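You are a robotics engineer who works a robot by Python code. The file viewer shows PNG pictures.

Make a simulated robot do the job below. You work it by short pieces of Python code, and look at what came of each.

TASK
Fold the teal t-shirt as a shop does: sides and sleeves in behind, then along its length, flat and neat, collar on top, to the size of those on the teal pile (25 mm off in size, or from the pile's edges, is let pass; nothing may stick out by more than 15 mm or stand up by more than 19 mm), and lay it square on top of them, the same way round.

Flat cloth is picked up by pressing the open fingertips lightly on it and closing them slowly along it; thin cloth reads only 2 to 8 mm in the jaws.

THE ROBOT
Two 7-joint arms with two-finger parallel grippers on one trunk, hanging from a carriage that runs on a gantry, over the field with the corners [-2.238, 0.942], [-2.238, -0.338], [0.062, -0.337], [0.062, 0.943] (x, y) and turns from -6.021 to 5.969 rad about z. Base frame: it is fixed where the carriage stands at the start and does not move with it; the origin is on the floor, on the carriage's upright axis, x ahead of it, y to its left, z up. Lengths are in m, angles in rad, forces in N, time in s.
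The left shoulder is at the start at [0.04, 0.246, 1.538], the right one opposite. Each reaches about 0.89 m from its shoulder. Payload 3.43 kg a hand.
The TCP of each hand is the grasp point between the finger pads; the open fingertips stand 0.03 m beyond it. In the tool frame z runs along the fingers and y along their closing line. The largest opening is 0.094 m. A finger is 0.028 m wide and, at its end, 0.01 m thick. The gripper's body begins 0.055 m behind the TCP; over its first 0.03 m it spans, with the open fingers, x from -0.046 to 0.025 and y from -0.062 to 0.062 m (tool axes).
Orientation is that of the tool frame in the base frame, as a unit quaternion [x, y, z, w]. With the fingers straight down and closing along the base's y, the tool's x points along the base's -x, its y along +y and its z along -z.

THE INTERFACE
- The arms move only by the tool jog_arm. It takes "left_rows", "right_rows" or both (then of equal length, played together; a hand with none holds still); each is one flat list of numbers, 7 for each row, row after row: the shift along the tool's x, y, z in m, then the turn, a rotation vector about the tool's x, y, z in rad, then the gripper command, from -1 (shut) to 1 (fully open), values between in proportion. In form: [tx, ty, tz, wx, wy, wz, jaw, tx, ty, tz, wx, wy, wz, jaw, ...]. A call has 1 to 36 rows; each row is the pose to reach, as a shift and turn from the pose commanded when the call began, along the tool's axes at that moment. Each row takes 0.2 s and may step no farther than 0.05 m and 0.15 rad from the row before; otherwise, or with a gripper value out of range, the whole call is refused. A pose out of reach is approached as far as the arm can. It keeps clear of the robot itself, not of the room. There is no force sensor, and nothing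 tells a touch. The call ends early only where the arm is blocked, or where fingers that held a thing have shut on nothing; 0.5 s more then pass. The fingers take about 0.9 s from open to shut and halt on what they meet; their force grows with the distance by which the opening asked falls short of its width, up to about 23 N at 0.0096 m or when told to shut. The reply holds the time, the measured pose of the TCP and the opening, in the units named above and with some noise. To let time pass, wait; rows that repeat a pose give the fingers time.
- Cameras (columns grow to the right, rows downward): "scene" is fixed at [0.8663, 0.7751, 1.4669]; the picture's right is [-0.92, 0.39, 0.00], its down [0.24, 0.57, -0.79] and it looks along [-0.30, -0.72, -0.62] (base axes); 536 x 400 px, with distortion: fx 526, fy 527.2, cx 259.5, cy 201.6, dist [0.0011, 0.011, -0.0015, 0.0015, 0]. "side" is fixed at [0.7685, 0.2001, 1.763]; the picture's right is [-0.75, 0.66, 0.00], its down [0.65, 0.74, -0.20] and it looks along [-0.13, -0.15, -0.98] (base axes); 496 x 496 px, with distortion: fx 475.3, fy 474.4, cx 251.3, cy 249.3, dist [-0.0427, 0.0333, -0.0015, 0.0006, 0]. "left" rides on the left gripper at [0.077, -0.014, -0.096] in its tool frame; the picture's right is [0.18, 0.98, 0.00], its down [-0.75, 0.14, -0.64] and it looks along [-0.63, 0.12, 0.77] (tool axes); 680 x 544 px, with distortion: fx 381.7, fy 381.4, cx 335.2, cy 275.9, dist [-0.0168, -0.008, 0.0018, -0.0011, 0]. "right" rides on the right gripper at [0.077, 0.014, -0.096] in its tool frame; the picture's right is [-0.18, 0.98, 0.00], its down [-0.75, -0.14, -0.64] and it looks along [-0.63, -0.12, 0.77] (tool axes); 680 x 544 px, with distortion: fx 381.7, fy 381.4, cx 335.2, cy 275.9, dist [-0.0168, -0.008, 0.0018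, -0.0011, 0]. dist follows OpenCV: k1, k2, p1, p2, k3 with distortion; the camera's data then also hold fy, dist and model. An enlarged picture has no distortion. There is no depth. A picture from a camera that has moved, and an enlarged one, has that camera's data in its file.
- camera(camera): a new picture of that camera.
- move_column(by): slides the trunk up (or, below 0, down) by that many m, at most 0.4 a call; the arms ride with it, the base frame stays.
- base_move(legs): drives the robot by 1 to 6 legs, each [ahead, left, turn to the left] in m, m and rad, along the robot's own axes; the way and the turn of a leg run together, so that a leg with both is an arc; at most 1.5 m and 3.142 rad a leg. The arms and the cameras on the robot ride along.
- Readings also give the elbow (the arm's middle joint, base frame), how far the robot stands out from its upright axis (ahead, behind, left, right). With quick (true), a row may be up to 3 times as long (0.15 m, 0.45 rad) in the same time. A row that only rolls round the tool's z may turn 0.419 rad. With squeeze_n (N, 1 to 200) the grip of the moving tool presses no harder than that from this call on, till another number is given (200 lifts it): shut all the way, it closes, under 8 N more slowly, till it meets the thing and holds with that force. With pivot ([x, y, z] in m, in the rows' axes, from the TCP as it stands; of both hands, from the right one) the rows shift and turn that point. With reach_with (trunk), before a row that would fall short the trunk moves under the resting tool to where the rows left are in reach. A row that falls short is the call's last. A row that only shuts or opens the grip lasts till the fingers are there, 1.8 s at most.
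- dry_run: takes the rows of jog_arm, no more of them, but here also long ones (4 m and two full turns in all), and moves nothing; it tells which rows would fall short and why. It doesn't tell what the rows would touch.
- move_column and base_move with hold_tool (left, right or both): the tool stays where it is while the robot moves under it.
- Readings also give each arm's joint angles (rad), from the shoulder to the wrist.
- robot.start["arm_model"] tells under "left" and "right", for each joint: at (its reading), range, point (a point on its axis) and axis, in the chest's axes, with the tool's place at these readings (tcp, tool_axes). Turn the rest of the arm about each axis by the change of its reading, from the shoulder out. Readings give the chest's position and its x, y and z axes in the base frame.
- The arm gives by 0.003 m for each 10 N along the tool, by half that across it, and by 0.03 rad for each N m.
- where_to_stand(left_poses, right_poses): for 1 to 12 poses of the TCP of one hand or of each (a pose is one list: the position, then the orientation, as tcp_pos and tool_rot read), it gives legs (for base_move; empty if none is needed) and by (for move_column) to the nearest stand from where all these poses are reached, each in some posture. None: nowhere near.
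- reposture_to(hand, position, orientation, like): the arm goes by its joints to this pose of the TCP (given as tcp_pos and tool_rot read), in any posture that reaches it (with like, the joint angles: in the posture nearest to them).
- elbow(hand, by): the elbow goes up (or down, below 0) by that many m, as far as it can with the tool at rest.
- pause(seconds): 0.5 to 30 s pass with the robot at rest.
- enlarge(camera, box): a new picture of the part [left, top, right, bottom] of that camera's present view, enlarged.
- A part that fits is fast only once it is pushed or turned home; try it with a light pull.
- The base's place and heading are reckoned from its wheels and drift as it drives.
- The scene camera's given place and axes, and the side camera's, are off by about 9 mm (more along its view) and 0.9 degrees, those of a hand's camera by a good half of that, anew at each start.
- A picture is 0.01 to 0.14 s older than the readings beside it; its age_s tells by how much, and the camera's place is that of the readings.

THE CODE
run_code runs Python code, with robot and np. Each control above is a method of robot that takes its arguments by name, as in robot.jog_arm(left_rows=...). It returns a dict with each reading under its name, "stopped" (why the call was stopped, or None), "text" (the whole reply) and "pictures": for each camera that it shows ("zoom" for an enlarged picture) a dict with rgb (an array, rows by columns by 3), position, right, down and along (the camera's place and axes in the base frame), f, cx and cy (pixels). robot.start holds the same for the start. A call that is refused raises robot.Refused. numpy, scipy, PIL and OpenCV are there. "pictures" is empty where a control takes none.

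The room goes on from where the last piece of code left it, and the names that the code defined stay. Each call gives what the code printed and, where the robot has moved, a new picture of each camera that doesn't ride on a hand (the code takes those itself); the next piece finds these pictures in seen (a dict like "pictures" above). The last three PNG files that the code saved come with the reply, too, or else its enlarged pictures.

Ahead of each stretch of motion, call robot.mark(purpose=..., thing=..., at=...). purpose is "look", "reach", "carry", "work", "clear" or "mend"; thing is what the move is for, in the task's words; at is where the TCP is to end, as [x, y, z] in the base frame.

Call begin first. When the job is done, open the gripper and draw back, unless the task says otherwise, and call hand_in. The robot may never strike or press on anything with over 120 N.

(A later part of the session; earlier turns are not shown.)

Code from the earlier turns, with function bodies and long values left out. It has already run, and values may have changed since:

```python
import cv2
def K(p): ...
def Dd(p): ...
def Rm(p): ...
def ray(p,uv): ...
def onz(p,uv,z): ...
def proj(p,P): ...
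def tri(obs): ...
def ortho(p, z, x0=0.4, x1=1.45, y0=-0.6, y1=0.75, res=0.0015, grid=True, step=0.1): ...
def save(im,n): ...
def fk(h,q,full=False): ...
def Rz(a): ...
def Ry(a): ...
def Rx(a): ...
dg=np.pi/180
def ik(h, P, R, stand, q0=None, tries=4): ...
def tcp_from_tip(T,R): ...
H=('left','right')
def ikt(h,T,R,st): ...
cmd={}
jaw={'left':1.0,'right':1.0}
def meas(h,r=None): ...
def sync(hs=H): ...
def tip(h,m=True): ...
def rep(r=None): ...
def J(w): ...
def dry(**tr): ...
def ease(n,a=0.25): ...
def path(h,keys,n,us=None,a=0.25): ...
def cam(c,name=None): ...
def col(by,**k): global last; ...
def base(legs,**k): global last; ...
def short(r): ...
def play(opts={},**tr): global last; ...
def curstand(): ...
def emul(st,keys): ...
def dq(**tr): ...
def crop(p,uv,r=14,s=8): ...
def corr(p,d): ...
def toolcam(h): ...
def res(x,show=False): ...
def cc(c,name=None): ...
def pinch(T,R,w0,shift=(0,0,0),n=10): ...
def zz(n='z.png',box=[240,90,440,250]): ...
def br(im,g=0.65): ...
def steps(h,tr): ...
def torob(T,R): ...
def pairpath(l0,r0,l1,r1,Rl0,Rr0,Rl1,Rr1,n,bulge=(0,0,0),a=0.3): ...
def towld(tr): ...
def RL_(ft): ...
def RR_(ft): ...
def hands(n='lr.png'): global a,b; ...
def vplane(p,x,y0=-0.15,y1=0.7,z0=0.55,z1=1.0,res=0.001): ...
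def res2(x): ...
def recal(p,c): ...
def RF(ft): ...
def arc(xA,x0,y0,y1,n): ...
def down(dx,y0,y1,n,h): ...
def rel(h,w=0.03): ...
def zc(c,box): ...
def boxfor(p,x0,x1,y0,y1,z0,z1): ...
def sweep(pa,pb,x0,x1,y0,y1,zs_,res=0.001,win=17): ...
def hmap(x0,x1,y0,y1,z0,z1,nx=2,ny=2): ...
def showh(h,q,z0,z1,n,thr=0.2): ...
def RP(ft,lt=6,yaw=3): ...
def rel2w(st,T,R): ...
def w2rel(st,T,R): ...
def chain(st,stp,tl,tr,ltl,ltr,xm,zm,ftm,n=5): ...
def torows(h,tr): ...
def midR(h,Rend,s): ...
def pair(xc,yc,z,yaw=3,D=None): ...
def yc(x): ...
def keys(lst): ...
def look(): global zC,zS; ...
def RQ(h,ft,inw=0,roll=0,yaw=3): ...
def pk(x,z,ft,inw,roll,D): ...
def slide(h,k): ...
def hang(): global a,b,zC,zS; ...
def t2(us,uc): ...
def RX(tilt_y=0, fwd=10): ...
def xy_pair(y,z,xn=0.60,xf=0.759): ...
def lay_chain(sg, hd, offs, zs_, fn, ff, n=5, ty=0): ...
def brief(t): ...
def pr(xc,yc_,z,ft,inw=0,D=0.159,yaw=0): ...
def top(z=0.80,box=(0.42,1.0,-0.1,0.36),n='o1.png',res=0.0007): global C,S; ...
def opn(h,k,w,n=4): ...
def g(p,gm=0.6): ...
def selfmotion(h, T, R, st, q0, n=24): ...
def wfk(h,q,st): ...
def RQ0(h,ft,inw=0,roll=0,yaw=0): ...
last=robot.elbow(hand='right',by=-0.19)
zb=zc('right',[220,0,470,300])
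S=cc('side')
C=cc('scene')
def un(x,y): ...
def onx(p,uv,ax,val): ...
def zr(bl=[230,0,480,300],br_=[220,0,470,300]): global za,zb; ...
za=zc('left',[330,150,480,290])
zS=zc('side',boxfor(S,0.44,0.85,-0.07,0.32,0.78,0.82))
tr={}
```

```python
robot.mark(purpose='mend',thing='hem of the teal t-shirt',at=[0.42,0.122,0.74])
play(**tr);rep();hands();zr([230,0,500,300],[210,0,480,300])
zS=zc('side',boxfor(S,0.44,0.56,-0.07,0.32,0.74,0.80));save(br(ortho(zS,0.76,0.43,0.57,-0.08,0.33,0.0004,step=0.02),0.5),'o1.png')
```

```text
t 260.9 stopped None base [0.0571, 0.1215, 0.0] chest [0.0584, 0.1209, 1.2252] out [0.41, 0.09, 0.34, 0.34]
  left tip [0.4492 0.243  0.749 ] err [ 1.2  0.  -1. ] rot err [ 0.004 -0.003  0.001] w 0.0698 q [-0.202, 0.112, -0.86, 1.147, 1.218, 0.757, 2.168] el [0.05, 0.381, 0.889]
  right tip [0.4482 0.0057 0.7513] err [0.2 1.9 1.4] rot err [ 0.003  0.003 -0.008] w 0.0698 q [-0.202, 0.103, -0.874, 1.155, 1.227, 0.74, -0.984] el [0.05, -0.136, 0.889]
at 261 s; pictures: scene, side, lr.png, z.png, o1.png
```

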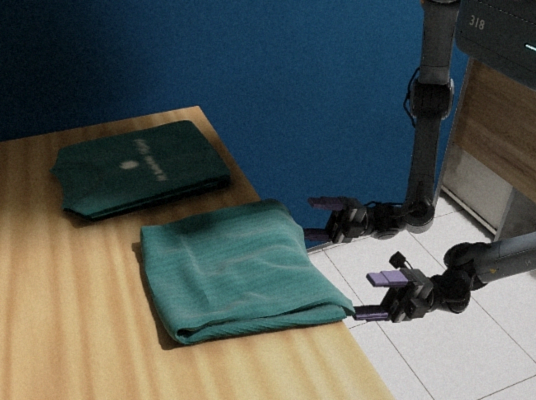

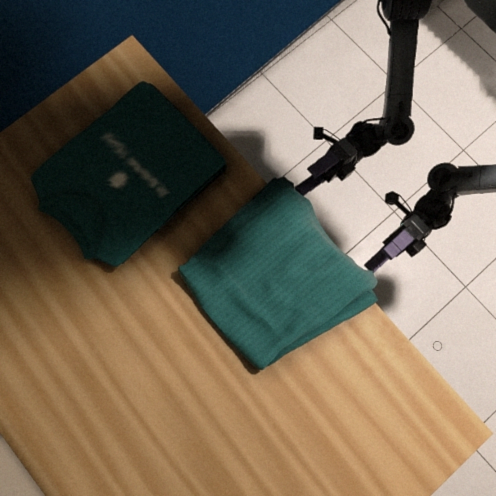

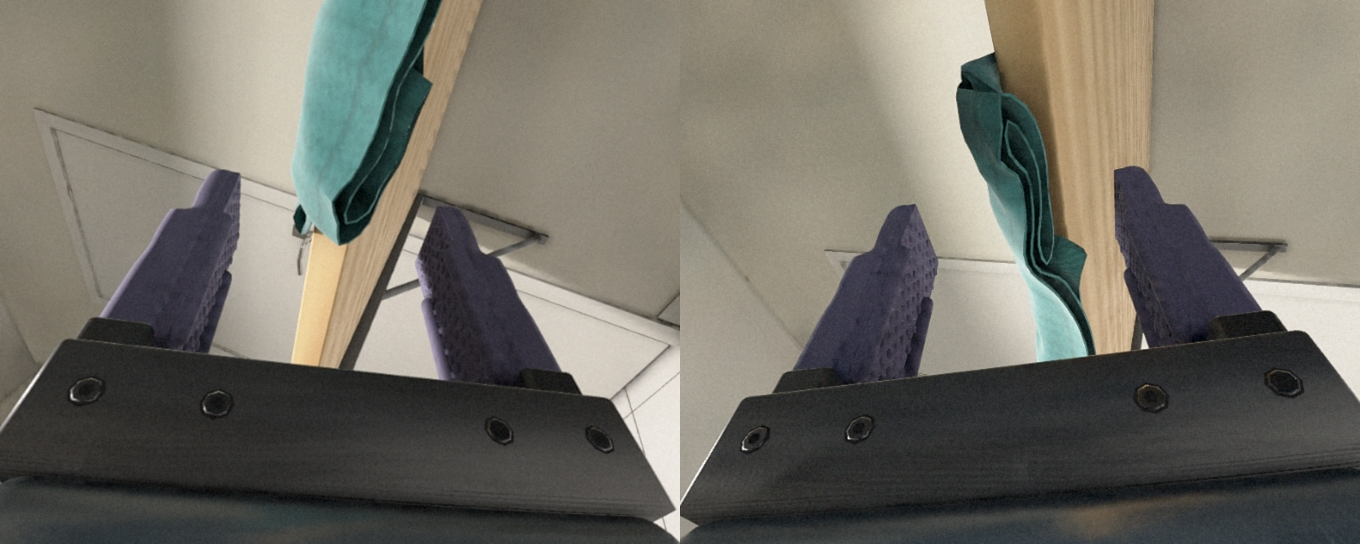

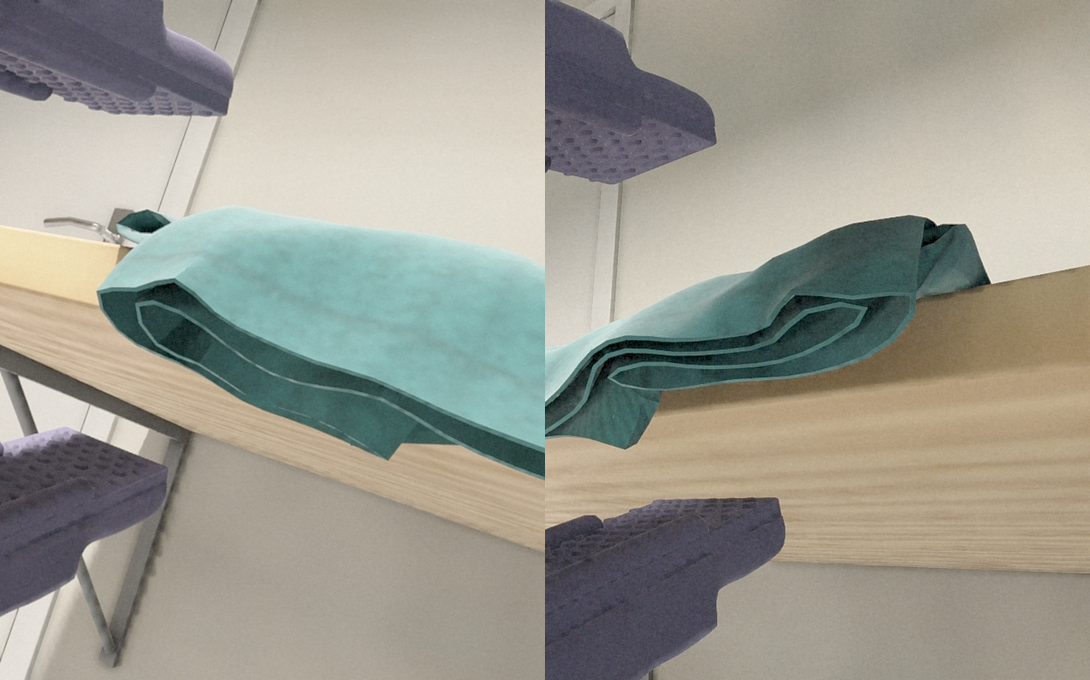

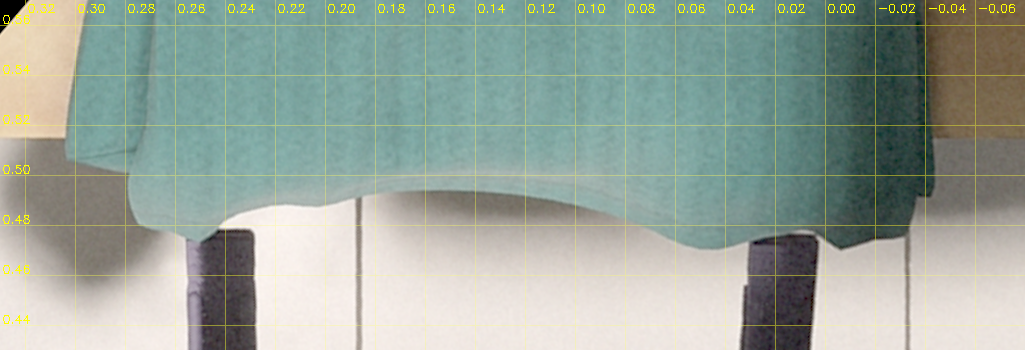

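```python
def un2(x,y): return [y,544-x]
for nm,p,pt in [('L fold',za,(98,292)),('L top peak',za,(178,281)),('L top',za,(260,338)),('L bottom1',za,(150,352)),('L bottom2',za,(200,380)),('L bottom3',za,(300,422)),('L flap corner',za,(388,458)),('R fold top',zb,(367,294)),('R top peak',zb,(250,295)),('R top',zb,(150,340)),('R bottom1',zb,(320,360)),('R bottom2',zb,(255,384)),('R bottom3',zb,(155,388)),('R seam',zb,(65,378))]:
    print(nm,[onx(p,un2(*pt),0,x).round(3).tolist() for x in (0.470,0.480,0.490,0.500)])
zC=zc('scene',boxfor(C,0.46,0.54,0.22,0.31,0.73,0.80));save(br(cv2.resize(zC['rgb'],None,fx=1.6,fy=1.6),0.45),'c.png')
print(proj(zC,[[0.48,0.272,0.755],[0.49,0.272,0.755],[0.48,0.272,0.745]])*1.6)
```

```text
L fold [[0.47, 0.268, 0.75], [0.48, 0.275, 0.753], [0.49, 0.282, 0.755], [0.5, 0.289, 0.757]]
L top peak [[0.47, 0.247, 0.757], [0.48, 0.252, 0.76], [0.49, 0.258, 0.763], [0.5, 0.263, 0.765]]
L top [[0.47, 0.223, 0.748], [0.48, 0.227, 0.75], [0.49, 0.231, 0.752], [0.5, 0.235, 0.754]]
L bottom1 [[0.47, 0.248, 0.739], [0.48, 0.253, 0.74], [0.49, 0.259, 0.742], [0.5, 0.264, 0.743]]
L bottom2 [[0.47, 0.234, 0.736], [0.48, 0.238, 0.737], [0.49, 0.243, 0.738], [0.5, 0.247, 0.739]]
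L bottom3 [[0.47, 0.21, 0.733], [0.48, 0.213, 0.734], [0.49, 0.216, 0.735], [0.5, 0.219, 0.736]]
L flap corner [[0.47, 0.193, 0.732], [0.48, 0.195, 0.733], [0.49, 0.197, 0.733], [0.5, 0.199, 0.734]]
R fold top [[0.47, -0.033, 0.758], [0.48, -0.03, 0.763], [0.49, -0.028, 0.767], [0.5, -0.025, 0.772]]
R top peak [[0.47, -0.008, 0.764], [0.48, -0.004, 0.769], [0.49, 0.0, 0.774], [0.5, 0.005, 0.778]]
R top [[0.47, 0.018, 0.757], [0.48, 0.024, 0.762], [0.49, 0.03, 0.766], [0.5, 0.037, 0.771]]
R bottom1 [[0.47, -0.023, 0.746], [0.48, -0.019, 0.749], [0.49, -0.016, 0.753], [0.5, -0.013, 0.757]]
R bottom2 [[0.47, -0.009, 0.743], [0.48, -0.004, 0.746], [0.49, -0.0, 0.749], [0.5, 0.004, 0.753]]
R bottom3 [[0.47, 0.016, 0.745], [0.48, 0.022, 0.748], [0.49, 0.029, 0.752], [0.5, 0.035, 0.755]]
R seam [[0.47, 0.044, 0.751], [0.48, 0.052, 0.755], [0.49, 0.061, 0.759], [0.5, 0.069, 0.763]]
[[506.88731363 339.87754135]
 [468.99729232 352.53030344]
 [502.00759209 368.55680242]]
at 261 s; pictures: c.png
```

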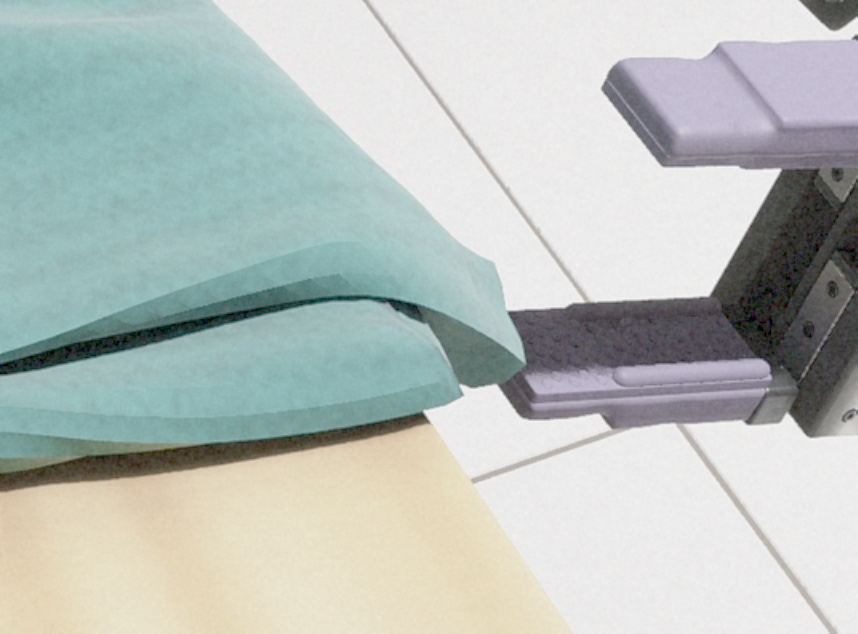

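```python
def lowk(h,x,y,z,ft,w,yaw=0):
    # key given by the tip of the lower pad
    R=RQ0(h,ft,0,0,yaw);up=Rz(yaw*dg)@np.array([np.cos(ft*dg),0,np.sin(ft*dg)])
    return (np.array([x,y,z])+up*w/2,R,J(w) if w>0.0045 else -1)
tr={}
for h,y,dx,dz in (('left',0.249,0,0),('right',-0.003,-0.004,0.008)):
    k=[lowk(h,0.497+dx,y,0.731+dz,114,0.07),lowk(h,0.510+dx,y,0.743+dz,115,0.068),lowk(h,0.500+dx,y,0.756+dz*0.7,115,0.05),lowk(h,0.490+dx,y,0.768+dz*0.4,113,0.028),lowk(h,0.485+dx,y,0.776,110,0.010),lowk(h,0.484+dx,y,0.778,110,0.004)]
    tr[h]=path(h,k,16,us=[0.22,0.38,0.56,0.74,0.9,1]);tr[h]+=[tr[h][-1]]*2
    print(steps(h,tr[h]))
print(brief(dq(**tr)))
robot.mark(purpose='mend',thing='hem of the teal t-shirt',at=[0.455,0.122,0.77])
play(**tr);rep();hands();zr([230,40,480,300],[210,40,460,300])
zS=zc('side',boxfor(S,0.44,0.56,-0.07,0.32,0.74,0.80));save(br(ortho(zS,0.785,0.43,0.57,-0.08,0.33,0.0004,step=0.02),0.5),'o1.png')
```

```text
(np.float64(0.012), 0.026)
(np.float64(0.012), 0.026)
every row is in reach
t 265.0 stopped None base [0.0571, 0.1215, 0.0] chest [0.0585, 0.121, 1.2252] out [0.43, 0.09, 0.37, 0.37]
  left tip [0.4845 0.2489 0.7801] err [ 1.3 -0.2  0.1] rot err [-0.002 -0.005  0.002] w 0.0047 q [-0.162, 0.185, -0.883, 1.292, 1.15, 0.642, 2.079] el [0.063, 0.406, 0.889]
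  right tip [ 0.4799 -0.0017  0.7813] err [0.6 1.4 1.5] rot err [ 0.     0.003 -0.002] w 0.0043 q [-0.161, 0.192, -0.916, 1.306, 1.173, 0.618, -1.073] el [0.063, -0.166, 0.889]
at 265 s; pictures: scene, side, lr.png, z.png, o1.png
```

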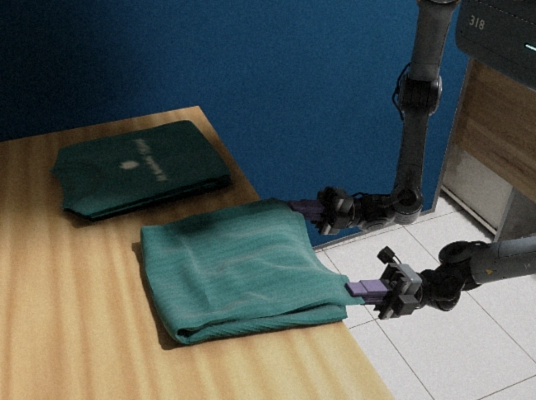

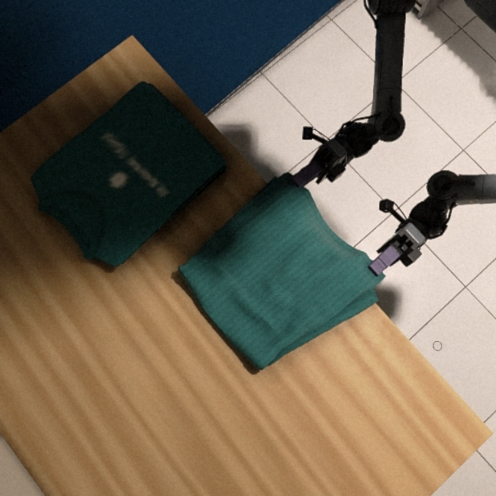

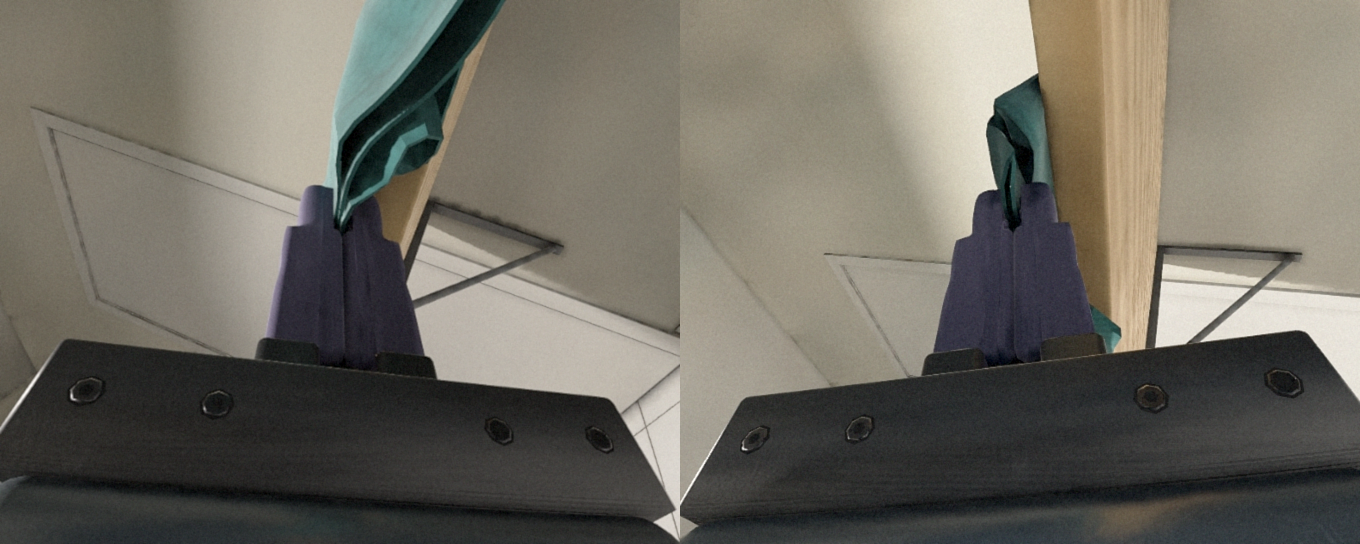

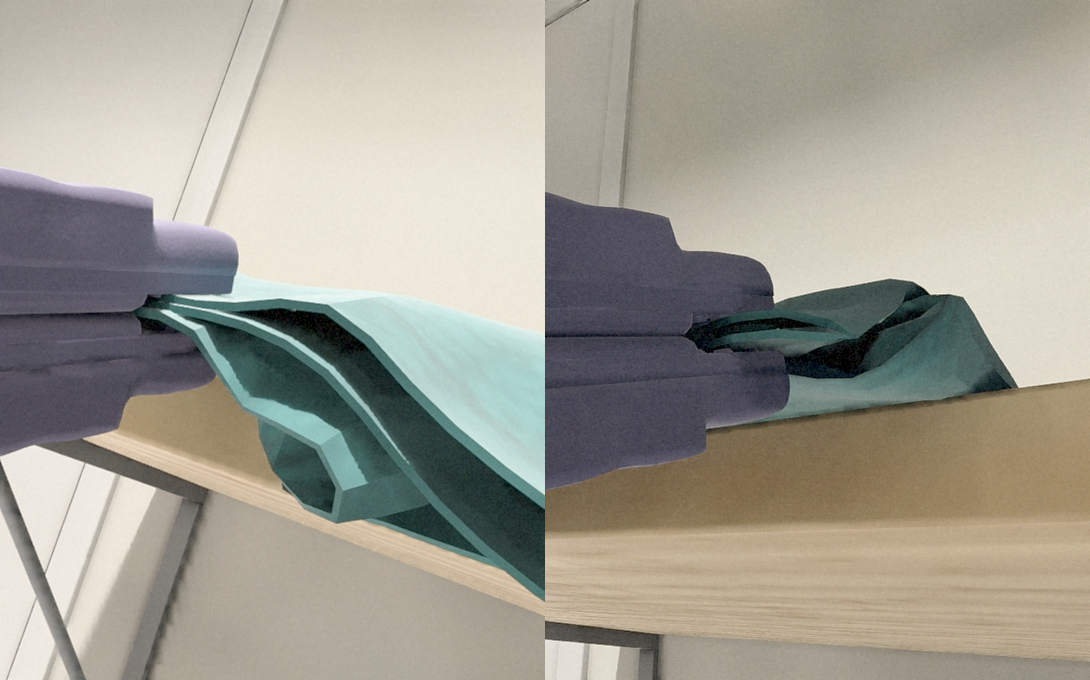

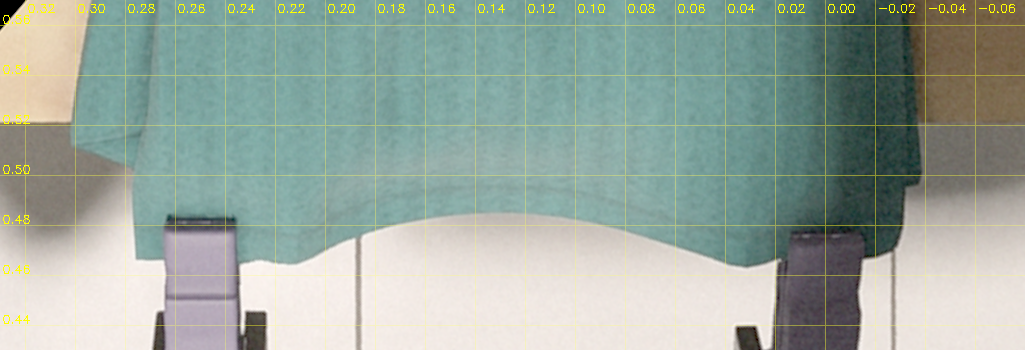

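```python
YL,YR=0.252,-0.006
def kk(x,z,ft,yl=None,yr=None,j=-1): 
    return {'left':(np.array([x,YL if yl is None else yl,z]),RQ0('left',ft),j),'right':(np.array([x,YR if yr is None else yr,z]),RQ0('right',ft),j)}
def two(ks,n,us=None,a=0.25): return {h:path(h,[k[h] for k in ks],n,us,a) for h in H}
ks=[kk(0.495,0.83,92),kk(0.575,0.955,66),kk(0.70,1.045,52),kk(0.80,1.075,47),kk(0.865,1.055,45)]
tr=two(ks,26);print([steps(h,tr[h]) for h in H]);print(brief(dq(**tr)))
ks2=ks+[kk(0.81,1.0,42),kk(0.775,0.95,40),kk(0.82,0.915,42),kk(0.88,0.875,48),kk(0.915,0.845,52)]
print(brief(dq(**two(ks2,36))))
```

```text
[(np.float64(0.0288), 0.105), (np.float64(0.0287), 0.106)]
left hand : row 15, 16, 17, 18, 19, 20, 21 (row 15: meet the robot's body; short by 0 | right hand : row 15, 16, 17, 18, 19, 20, 21, 22 (row 15: meet the robot's body; short
left hand : row 14, 15, 16, 17, 18, 19, 20 (row 14: meet the robot's body; short by 0 | right hand : row 14, 15, 16, 17, 18, 19, 20 (row 14: meet the robot's body; short by
at 265 s; pictures: scene, side
```

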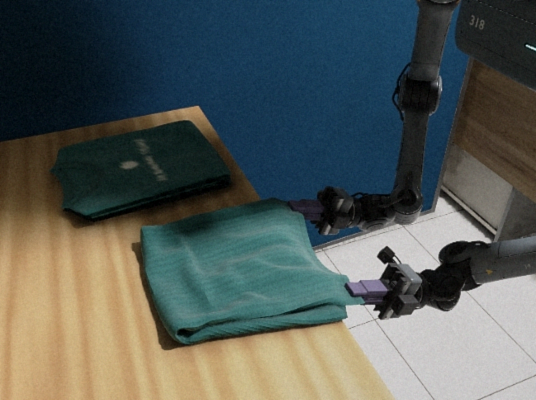

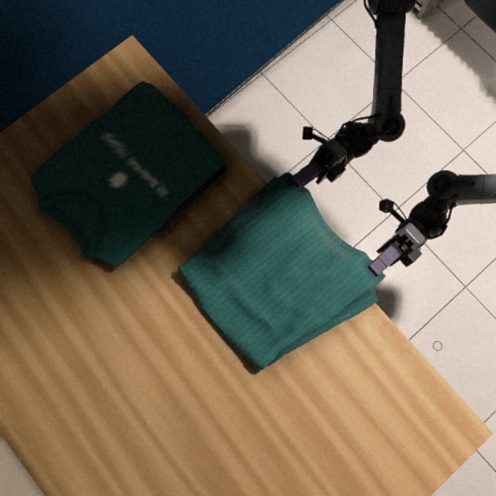

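```python
print(dq(**tr))
for f1,f2,f3,f4 in [(80,72,68,62),(75,65,60,55),(88,82,75,70)]:
    ks=[kk(0.495,0.83,95),kk(0.58,0.95,f1),kk(0.70,1.04,f2),kk(0.80,1.075,f3),kk(0.865,1.055,f4)]
    ks2=ks+[kk(0.81,1.0,f4-5),kk(0.775,0.95,50),kk(0.82,0.915,48),kk(0.88,0.875,50),kk(0.915,0.845,53)]
    print(f1,brief(dq(**two(ks2,36))))
```

```text
left hand would fall short: row 15, 16, 17, 18, 19, 20, 21 (row 15: the arm would meet the robot's body; short by 0.023 m and 0.035 rad; another posture of the arm reaches the last pose; with reach_with the robot looks for a place from which the rows are in reach)
right hand would fall short: row 15, 16, 17, 18, 19, 20, 21, 22 (row 15: the arm would meet the robot's body; short by 0.027 m and 0.035 rad; another posture of the arm reaches the last pose; with reach_with the robot looks for a place from which the rows are in reach)
80 every row is in reach
75 every row is in reach
88 every row is in reach
at 265 s; pictures: scene, side
```

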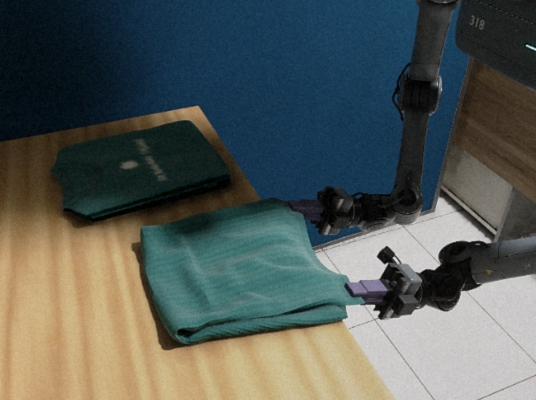

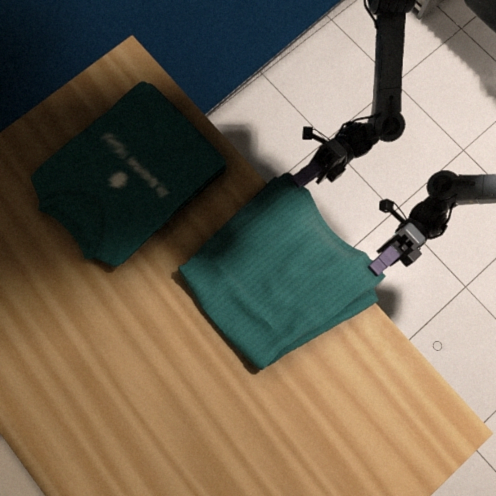

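```python
ks=[kk(0.495,0.83,95),kk(0.58,0.95,76),kk(0.70,1.04,66),kk(0.80,1.072,60),kk(0.862,1.052,55)]
tr=two(ks,26);print([steps(h,tr[h]) for h in H]);t=brief(dq(**tr));print(t)
if t.startswith('every'):
    robot.mark(purpose='mend',thing='hem of the teal t-shirt',at=[0.837,0.123,1.069])
    play(**tr);rep();hands();top(0.795,(0.42,0.95,-0.1,0.36))
```

```text
[(np.float64(0.0277), 0.086), (np.float64(0.0275), 0.088)]
every row is in reach
t 271.0 stopped None base [0.0571, 0.1215, 0.0] chest [0.0585, 0.1209, 1.2249] out [0.81, 0.09, 0.31, 0.31]
  left tip [0.8621 0.2525 1.0525] err [0.1 0.4 0.4] rot err [ 0.003 -0.003  0.003] w 0.0043 q [0.833, -0.162, -0.206, 1.264, 0.454, -1.129, 1.34] el [0.365, 0.306, 1.023]
  right tip [ 0.8624 -0.0069  1.0527] err [ 0.3 -0.8  0.6] rot err [ 0.003 -0.005 -0.006] w 0.0043 q [0.831, -0.154, -0.22, 1.265, 0.433, -1.131, -1.759] el [0.366, -0.067, 1.022]
at 272 s; pictures: scene, side, lr.png, o1.png, c.png
```

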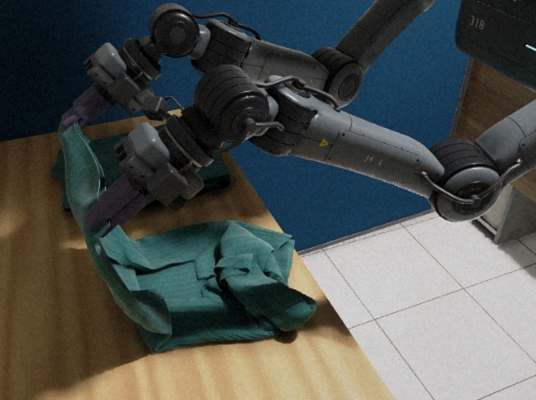

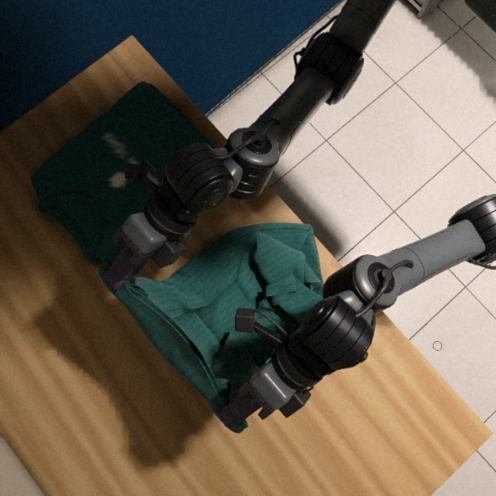

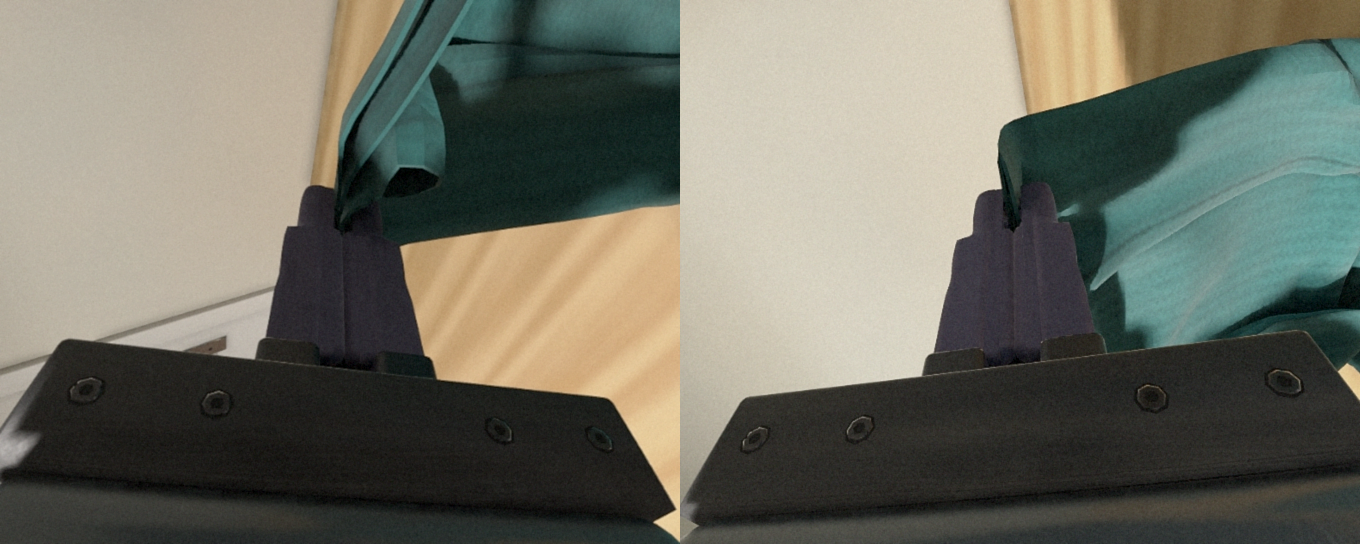

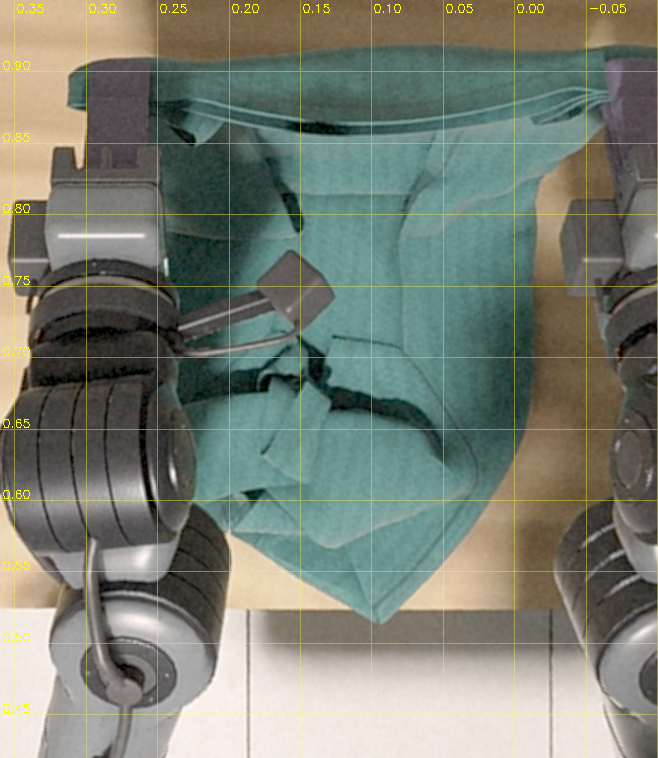

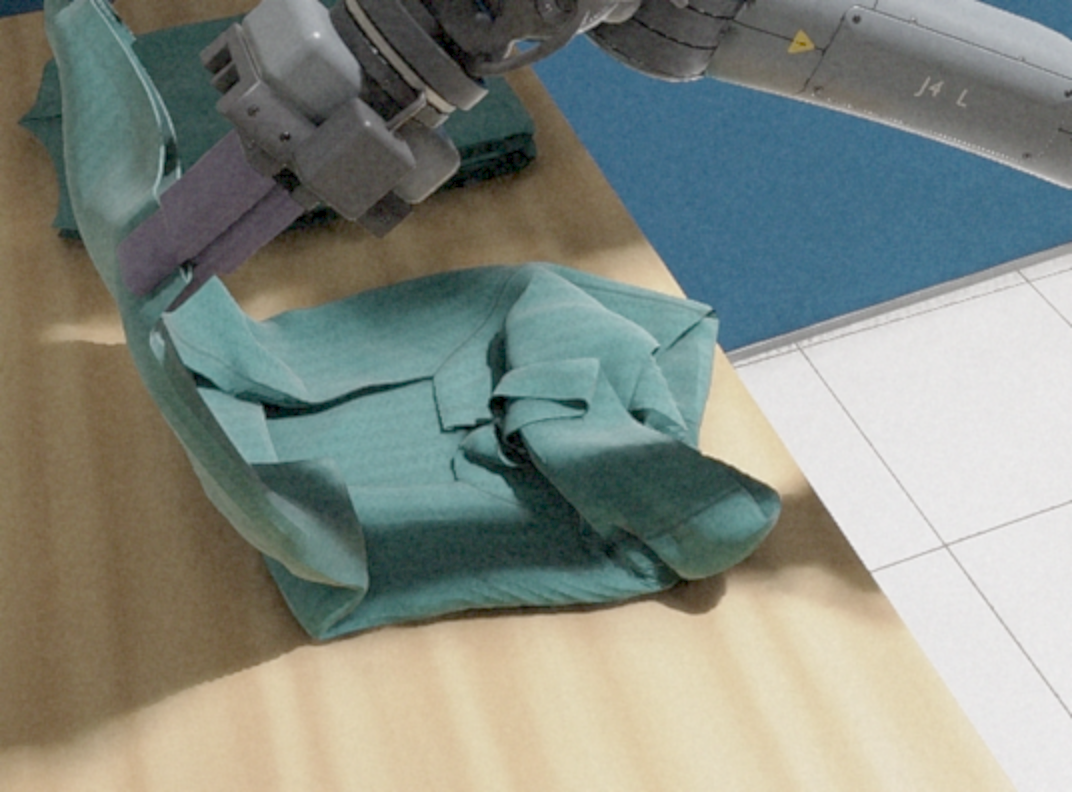

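```python
zC=zc('scene',[170,200,340,360]);save(br(cv2.resize(zC['rgb'],None,fx=2,fy=2),0.5),'c.png')
zS=zc('side',[170,200,350,400]);save(br(cv2.resize(zS['rgb'],None,fx=2,fy=2),0.5),'s.png')
zC2=zc('scene',[30,100,220,370]);save(br(cv2.resize(zC2['rgb'],None,fx=2,fy=2),0.5),'c2.png')
```

```text
at 272 s; pictures: c.png, s.png, c2.png
```

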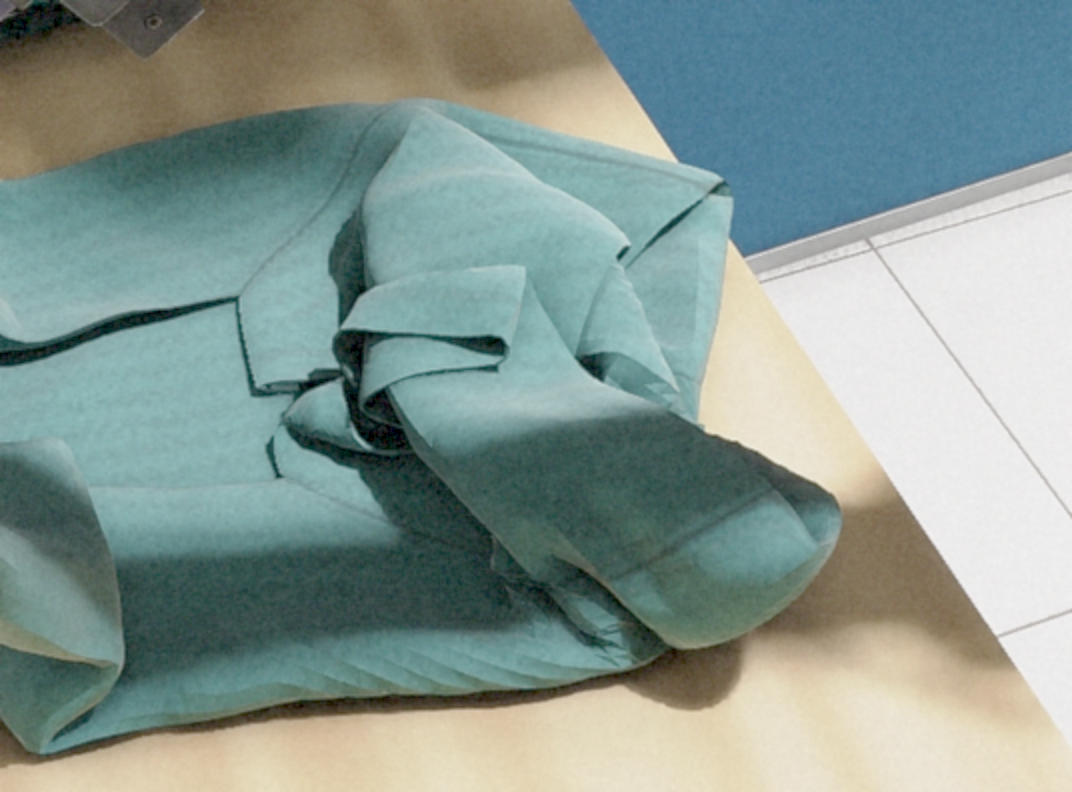

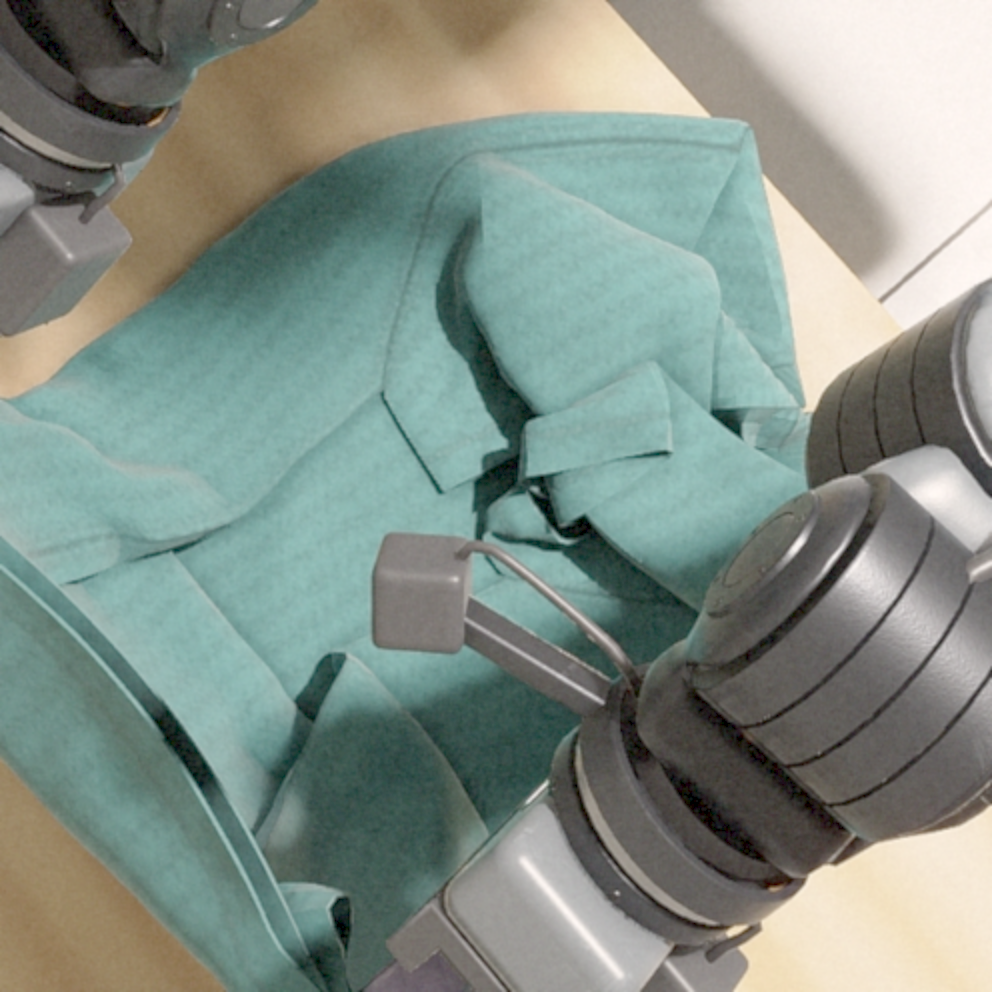

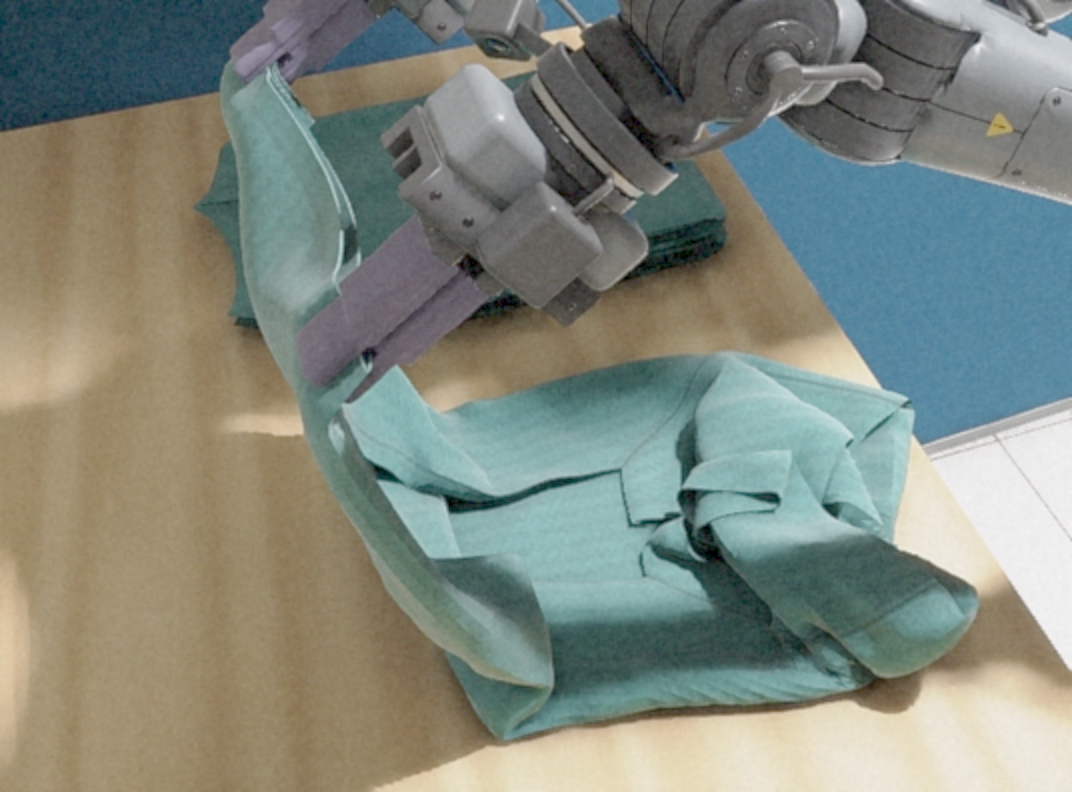

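```python
# after column +0.38 the chest is at 1.605 and the tips at 1.432; relative path afterwards
for zt,ft in [(1.52,80),(1.52,88)]:
    dz=0.38
    ks=[kk(0.76,1.49-dz,68),kk(0.655,zt-dz,ft)]
    ks2=ks+[kk(0.76,1.26+0.13-dz,66),kk(0.86,1.07+0.13-dz,50)]
    print(ft,brief(dq(**two(ks,14))),'|||',brief(dq(**two(ks2,36))))
print(last['trunk travel left (down, up)'])
```

```text
80 every row is in reach ||| every row is in reach
88 every row is in reach ||| every row is in reach
[-0.378, 0.403]
at 272 s; pictures: scene, side
```

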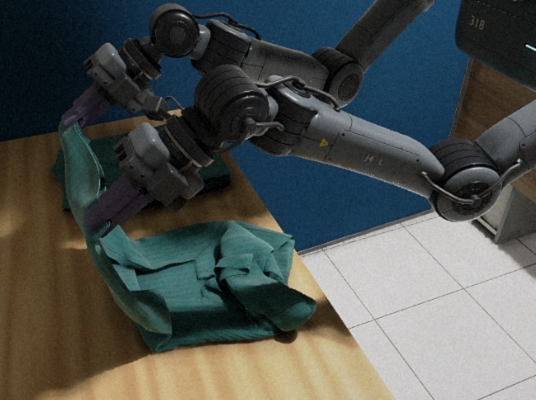

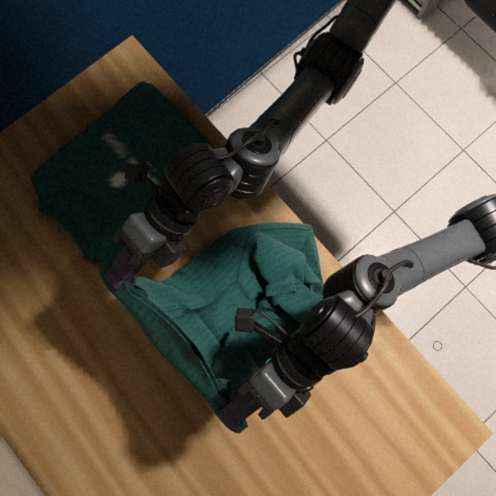

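```python
robot.mark(purpose='mend',thing='teal t-shirt',at=[0.63,0.123,1.525])
tr=two([kk(0.77,1.11,66),kk(0.66,1.14,78)],12)
play(**tr);col(0.385);rep();hands()
C=cc('scene');S=cc('side');save(br(cv2.resize(C['rgb'],None,fx=2,fy=2),0.55),'c.png')
```

```text
col None
t 279.8 stopped None base [0.0571, 0.1215, 0.0] chest [0.0584, 0.1209, 1.6102] out [0.6, 0.09, 0.4, 0.4]
  left tip [0.66  0.252 1.524] err [0. 0. 0.] rot err [0. 0. 0.] w 0.0043 q [0.693, 0.321, -0.922, 2.149, 1.382, -1.21, 1.117] el [0.323, 0.451, 1.369]
  right tip [ 0.6606 -0.006   1.5246] err [0. 0. 0.] rot err [0. 0. 0.] w 0.0043 q [0.684, 0.3, -0.909, 2.143, 1.381, -1.203, -2.04] el [0.323, -0.202, 1.366]
at 281 s; pictures: scene, side, lr.png, c.png
```

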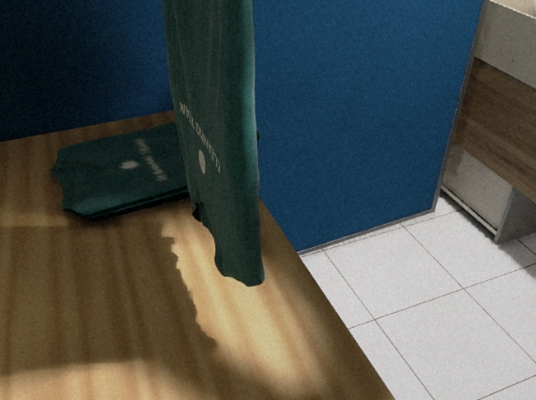

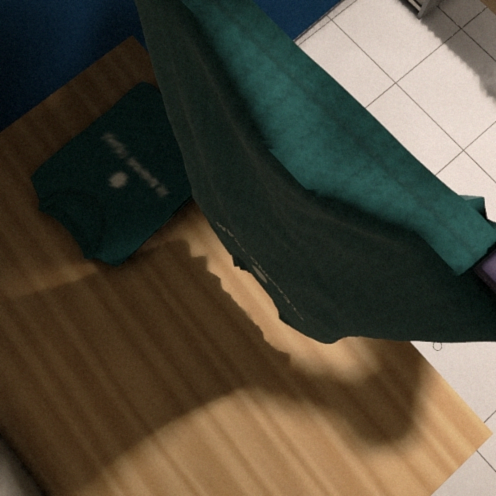

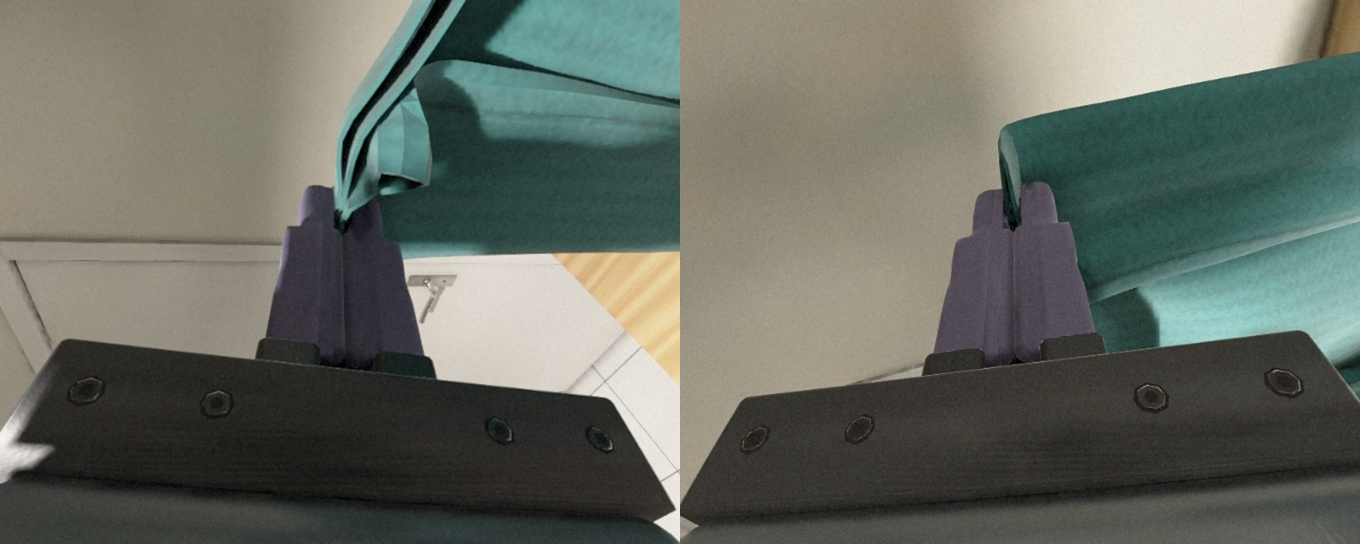

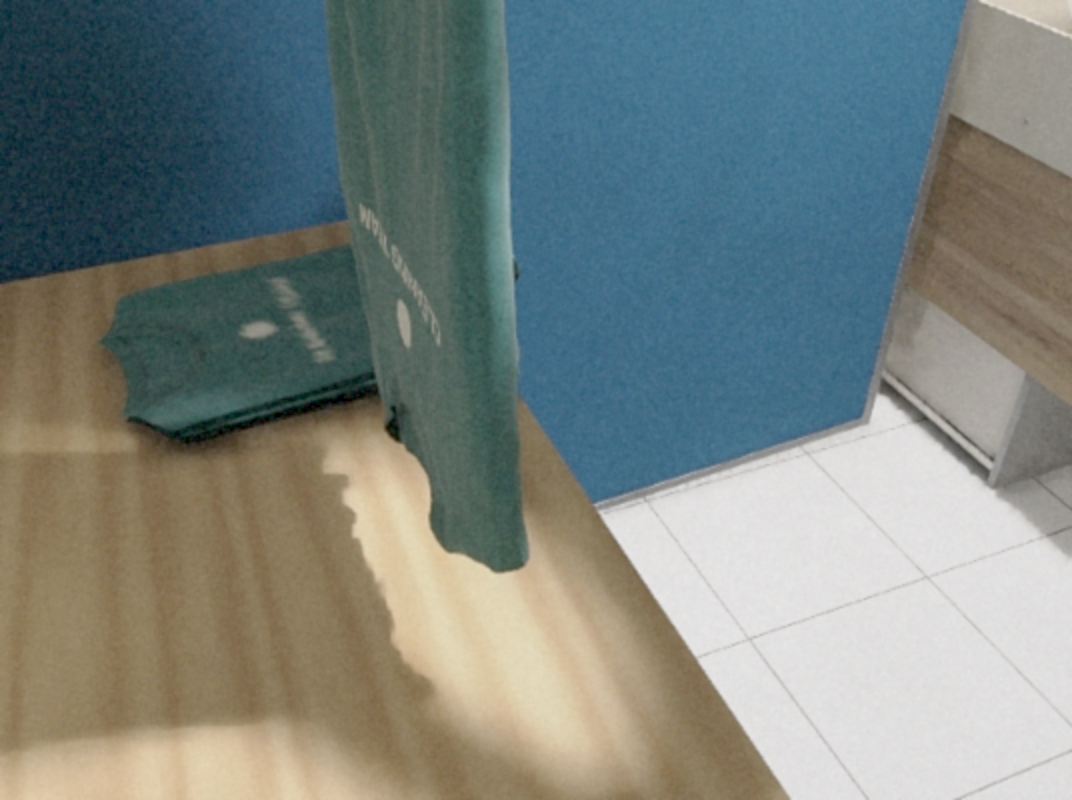

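```python
za=zc('left',[310,20,500,240]);save(np.rot90(cv2.resize(g(za,0.55),None,fx=1.6,fy=1.6),-1),'za.png')
zC=zc('scene',[160,150,290,300]);save(br(cv2.resize(zC['rgb'],None,fx=2,fy=2),0.45),'c.png')
zS=zc('side',[170,160,400,370]);save(br(cv2.resize(zS['rgb'],None,fx=2,fy=2),0.4),'s.png')
```

```text
at 281 s; pictures: za.png, c.png, s.png
```

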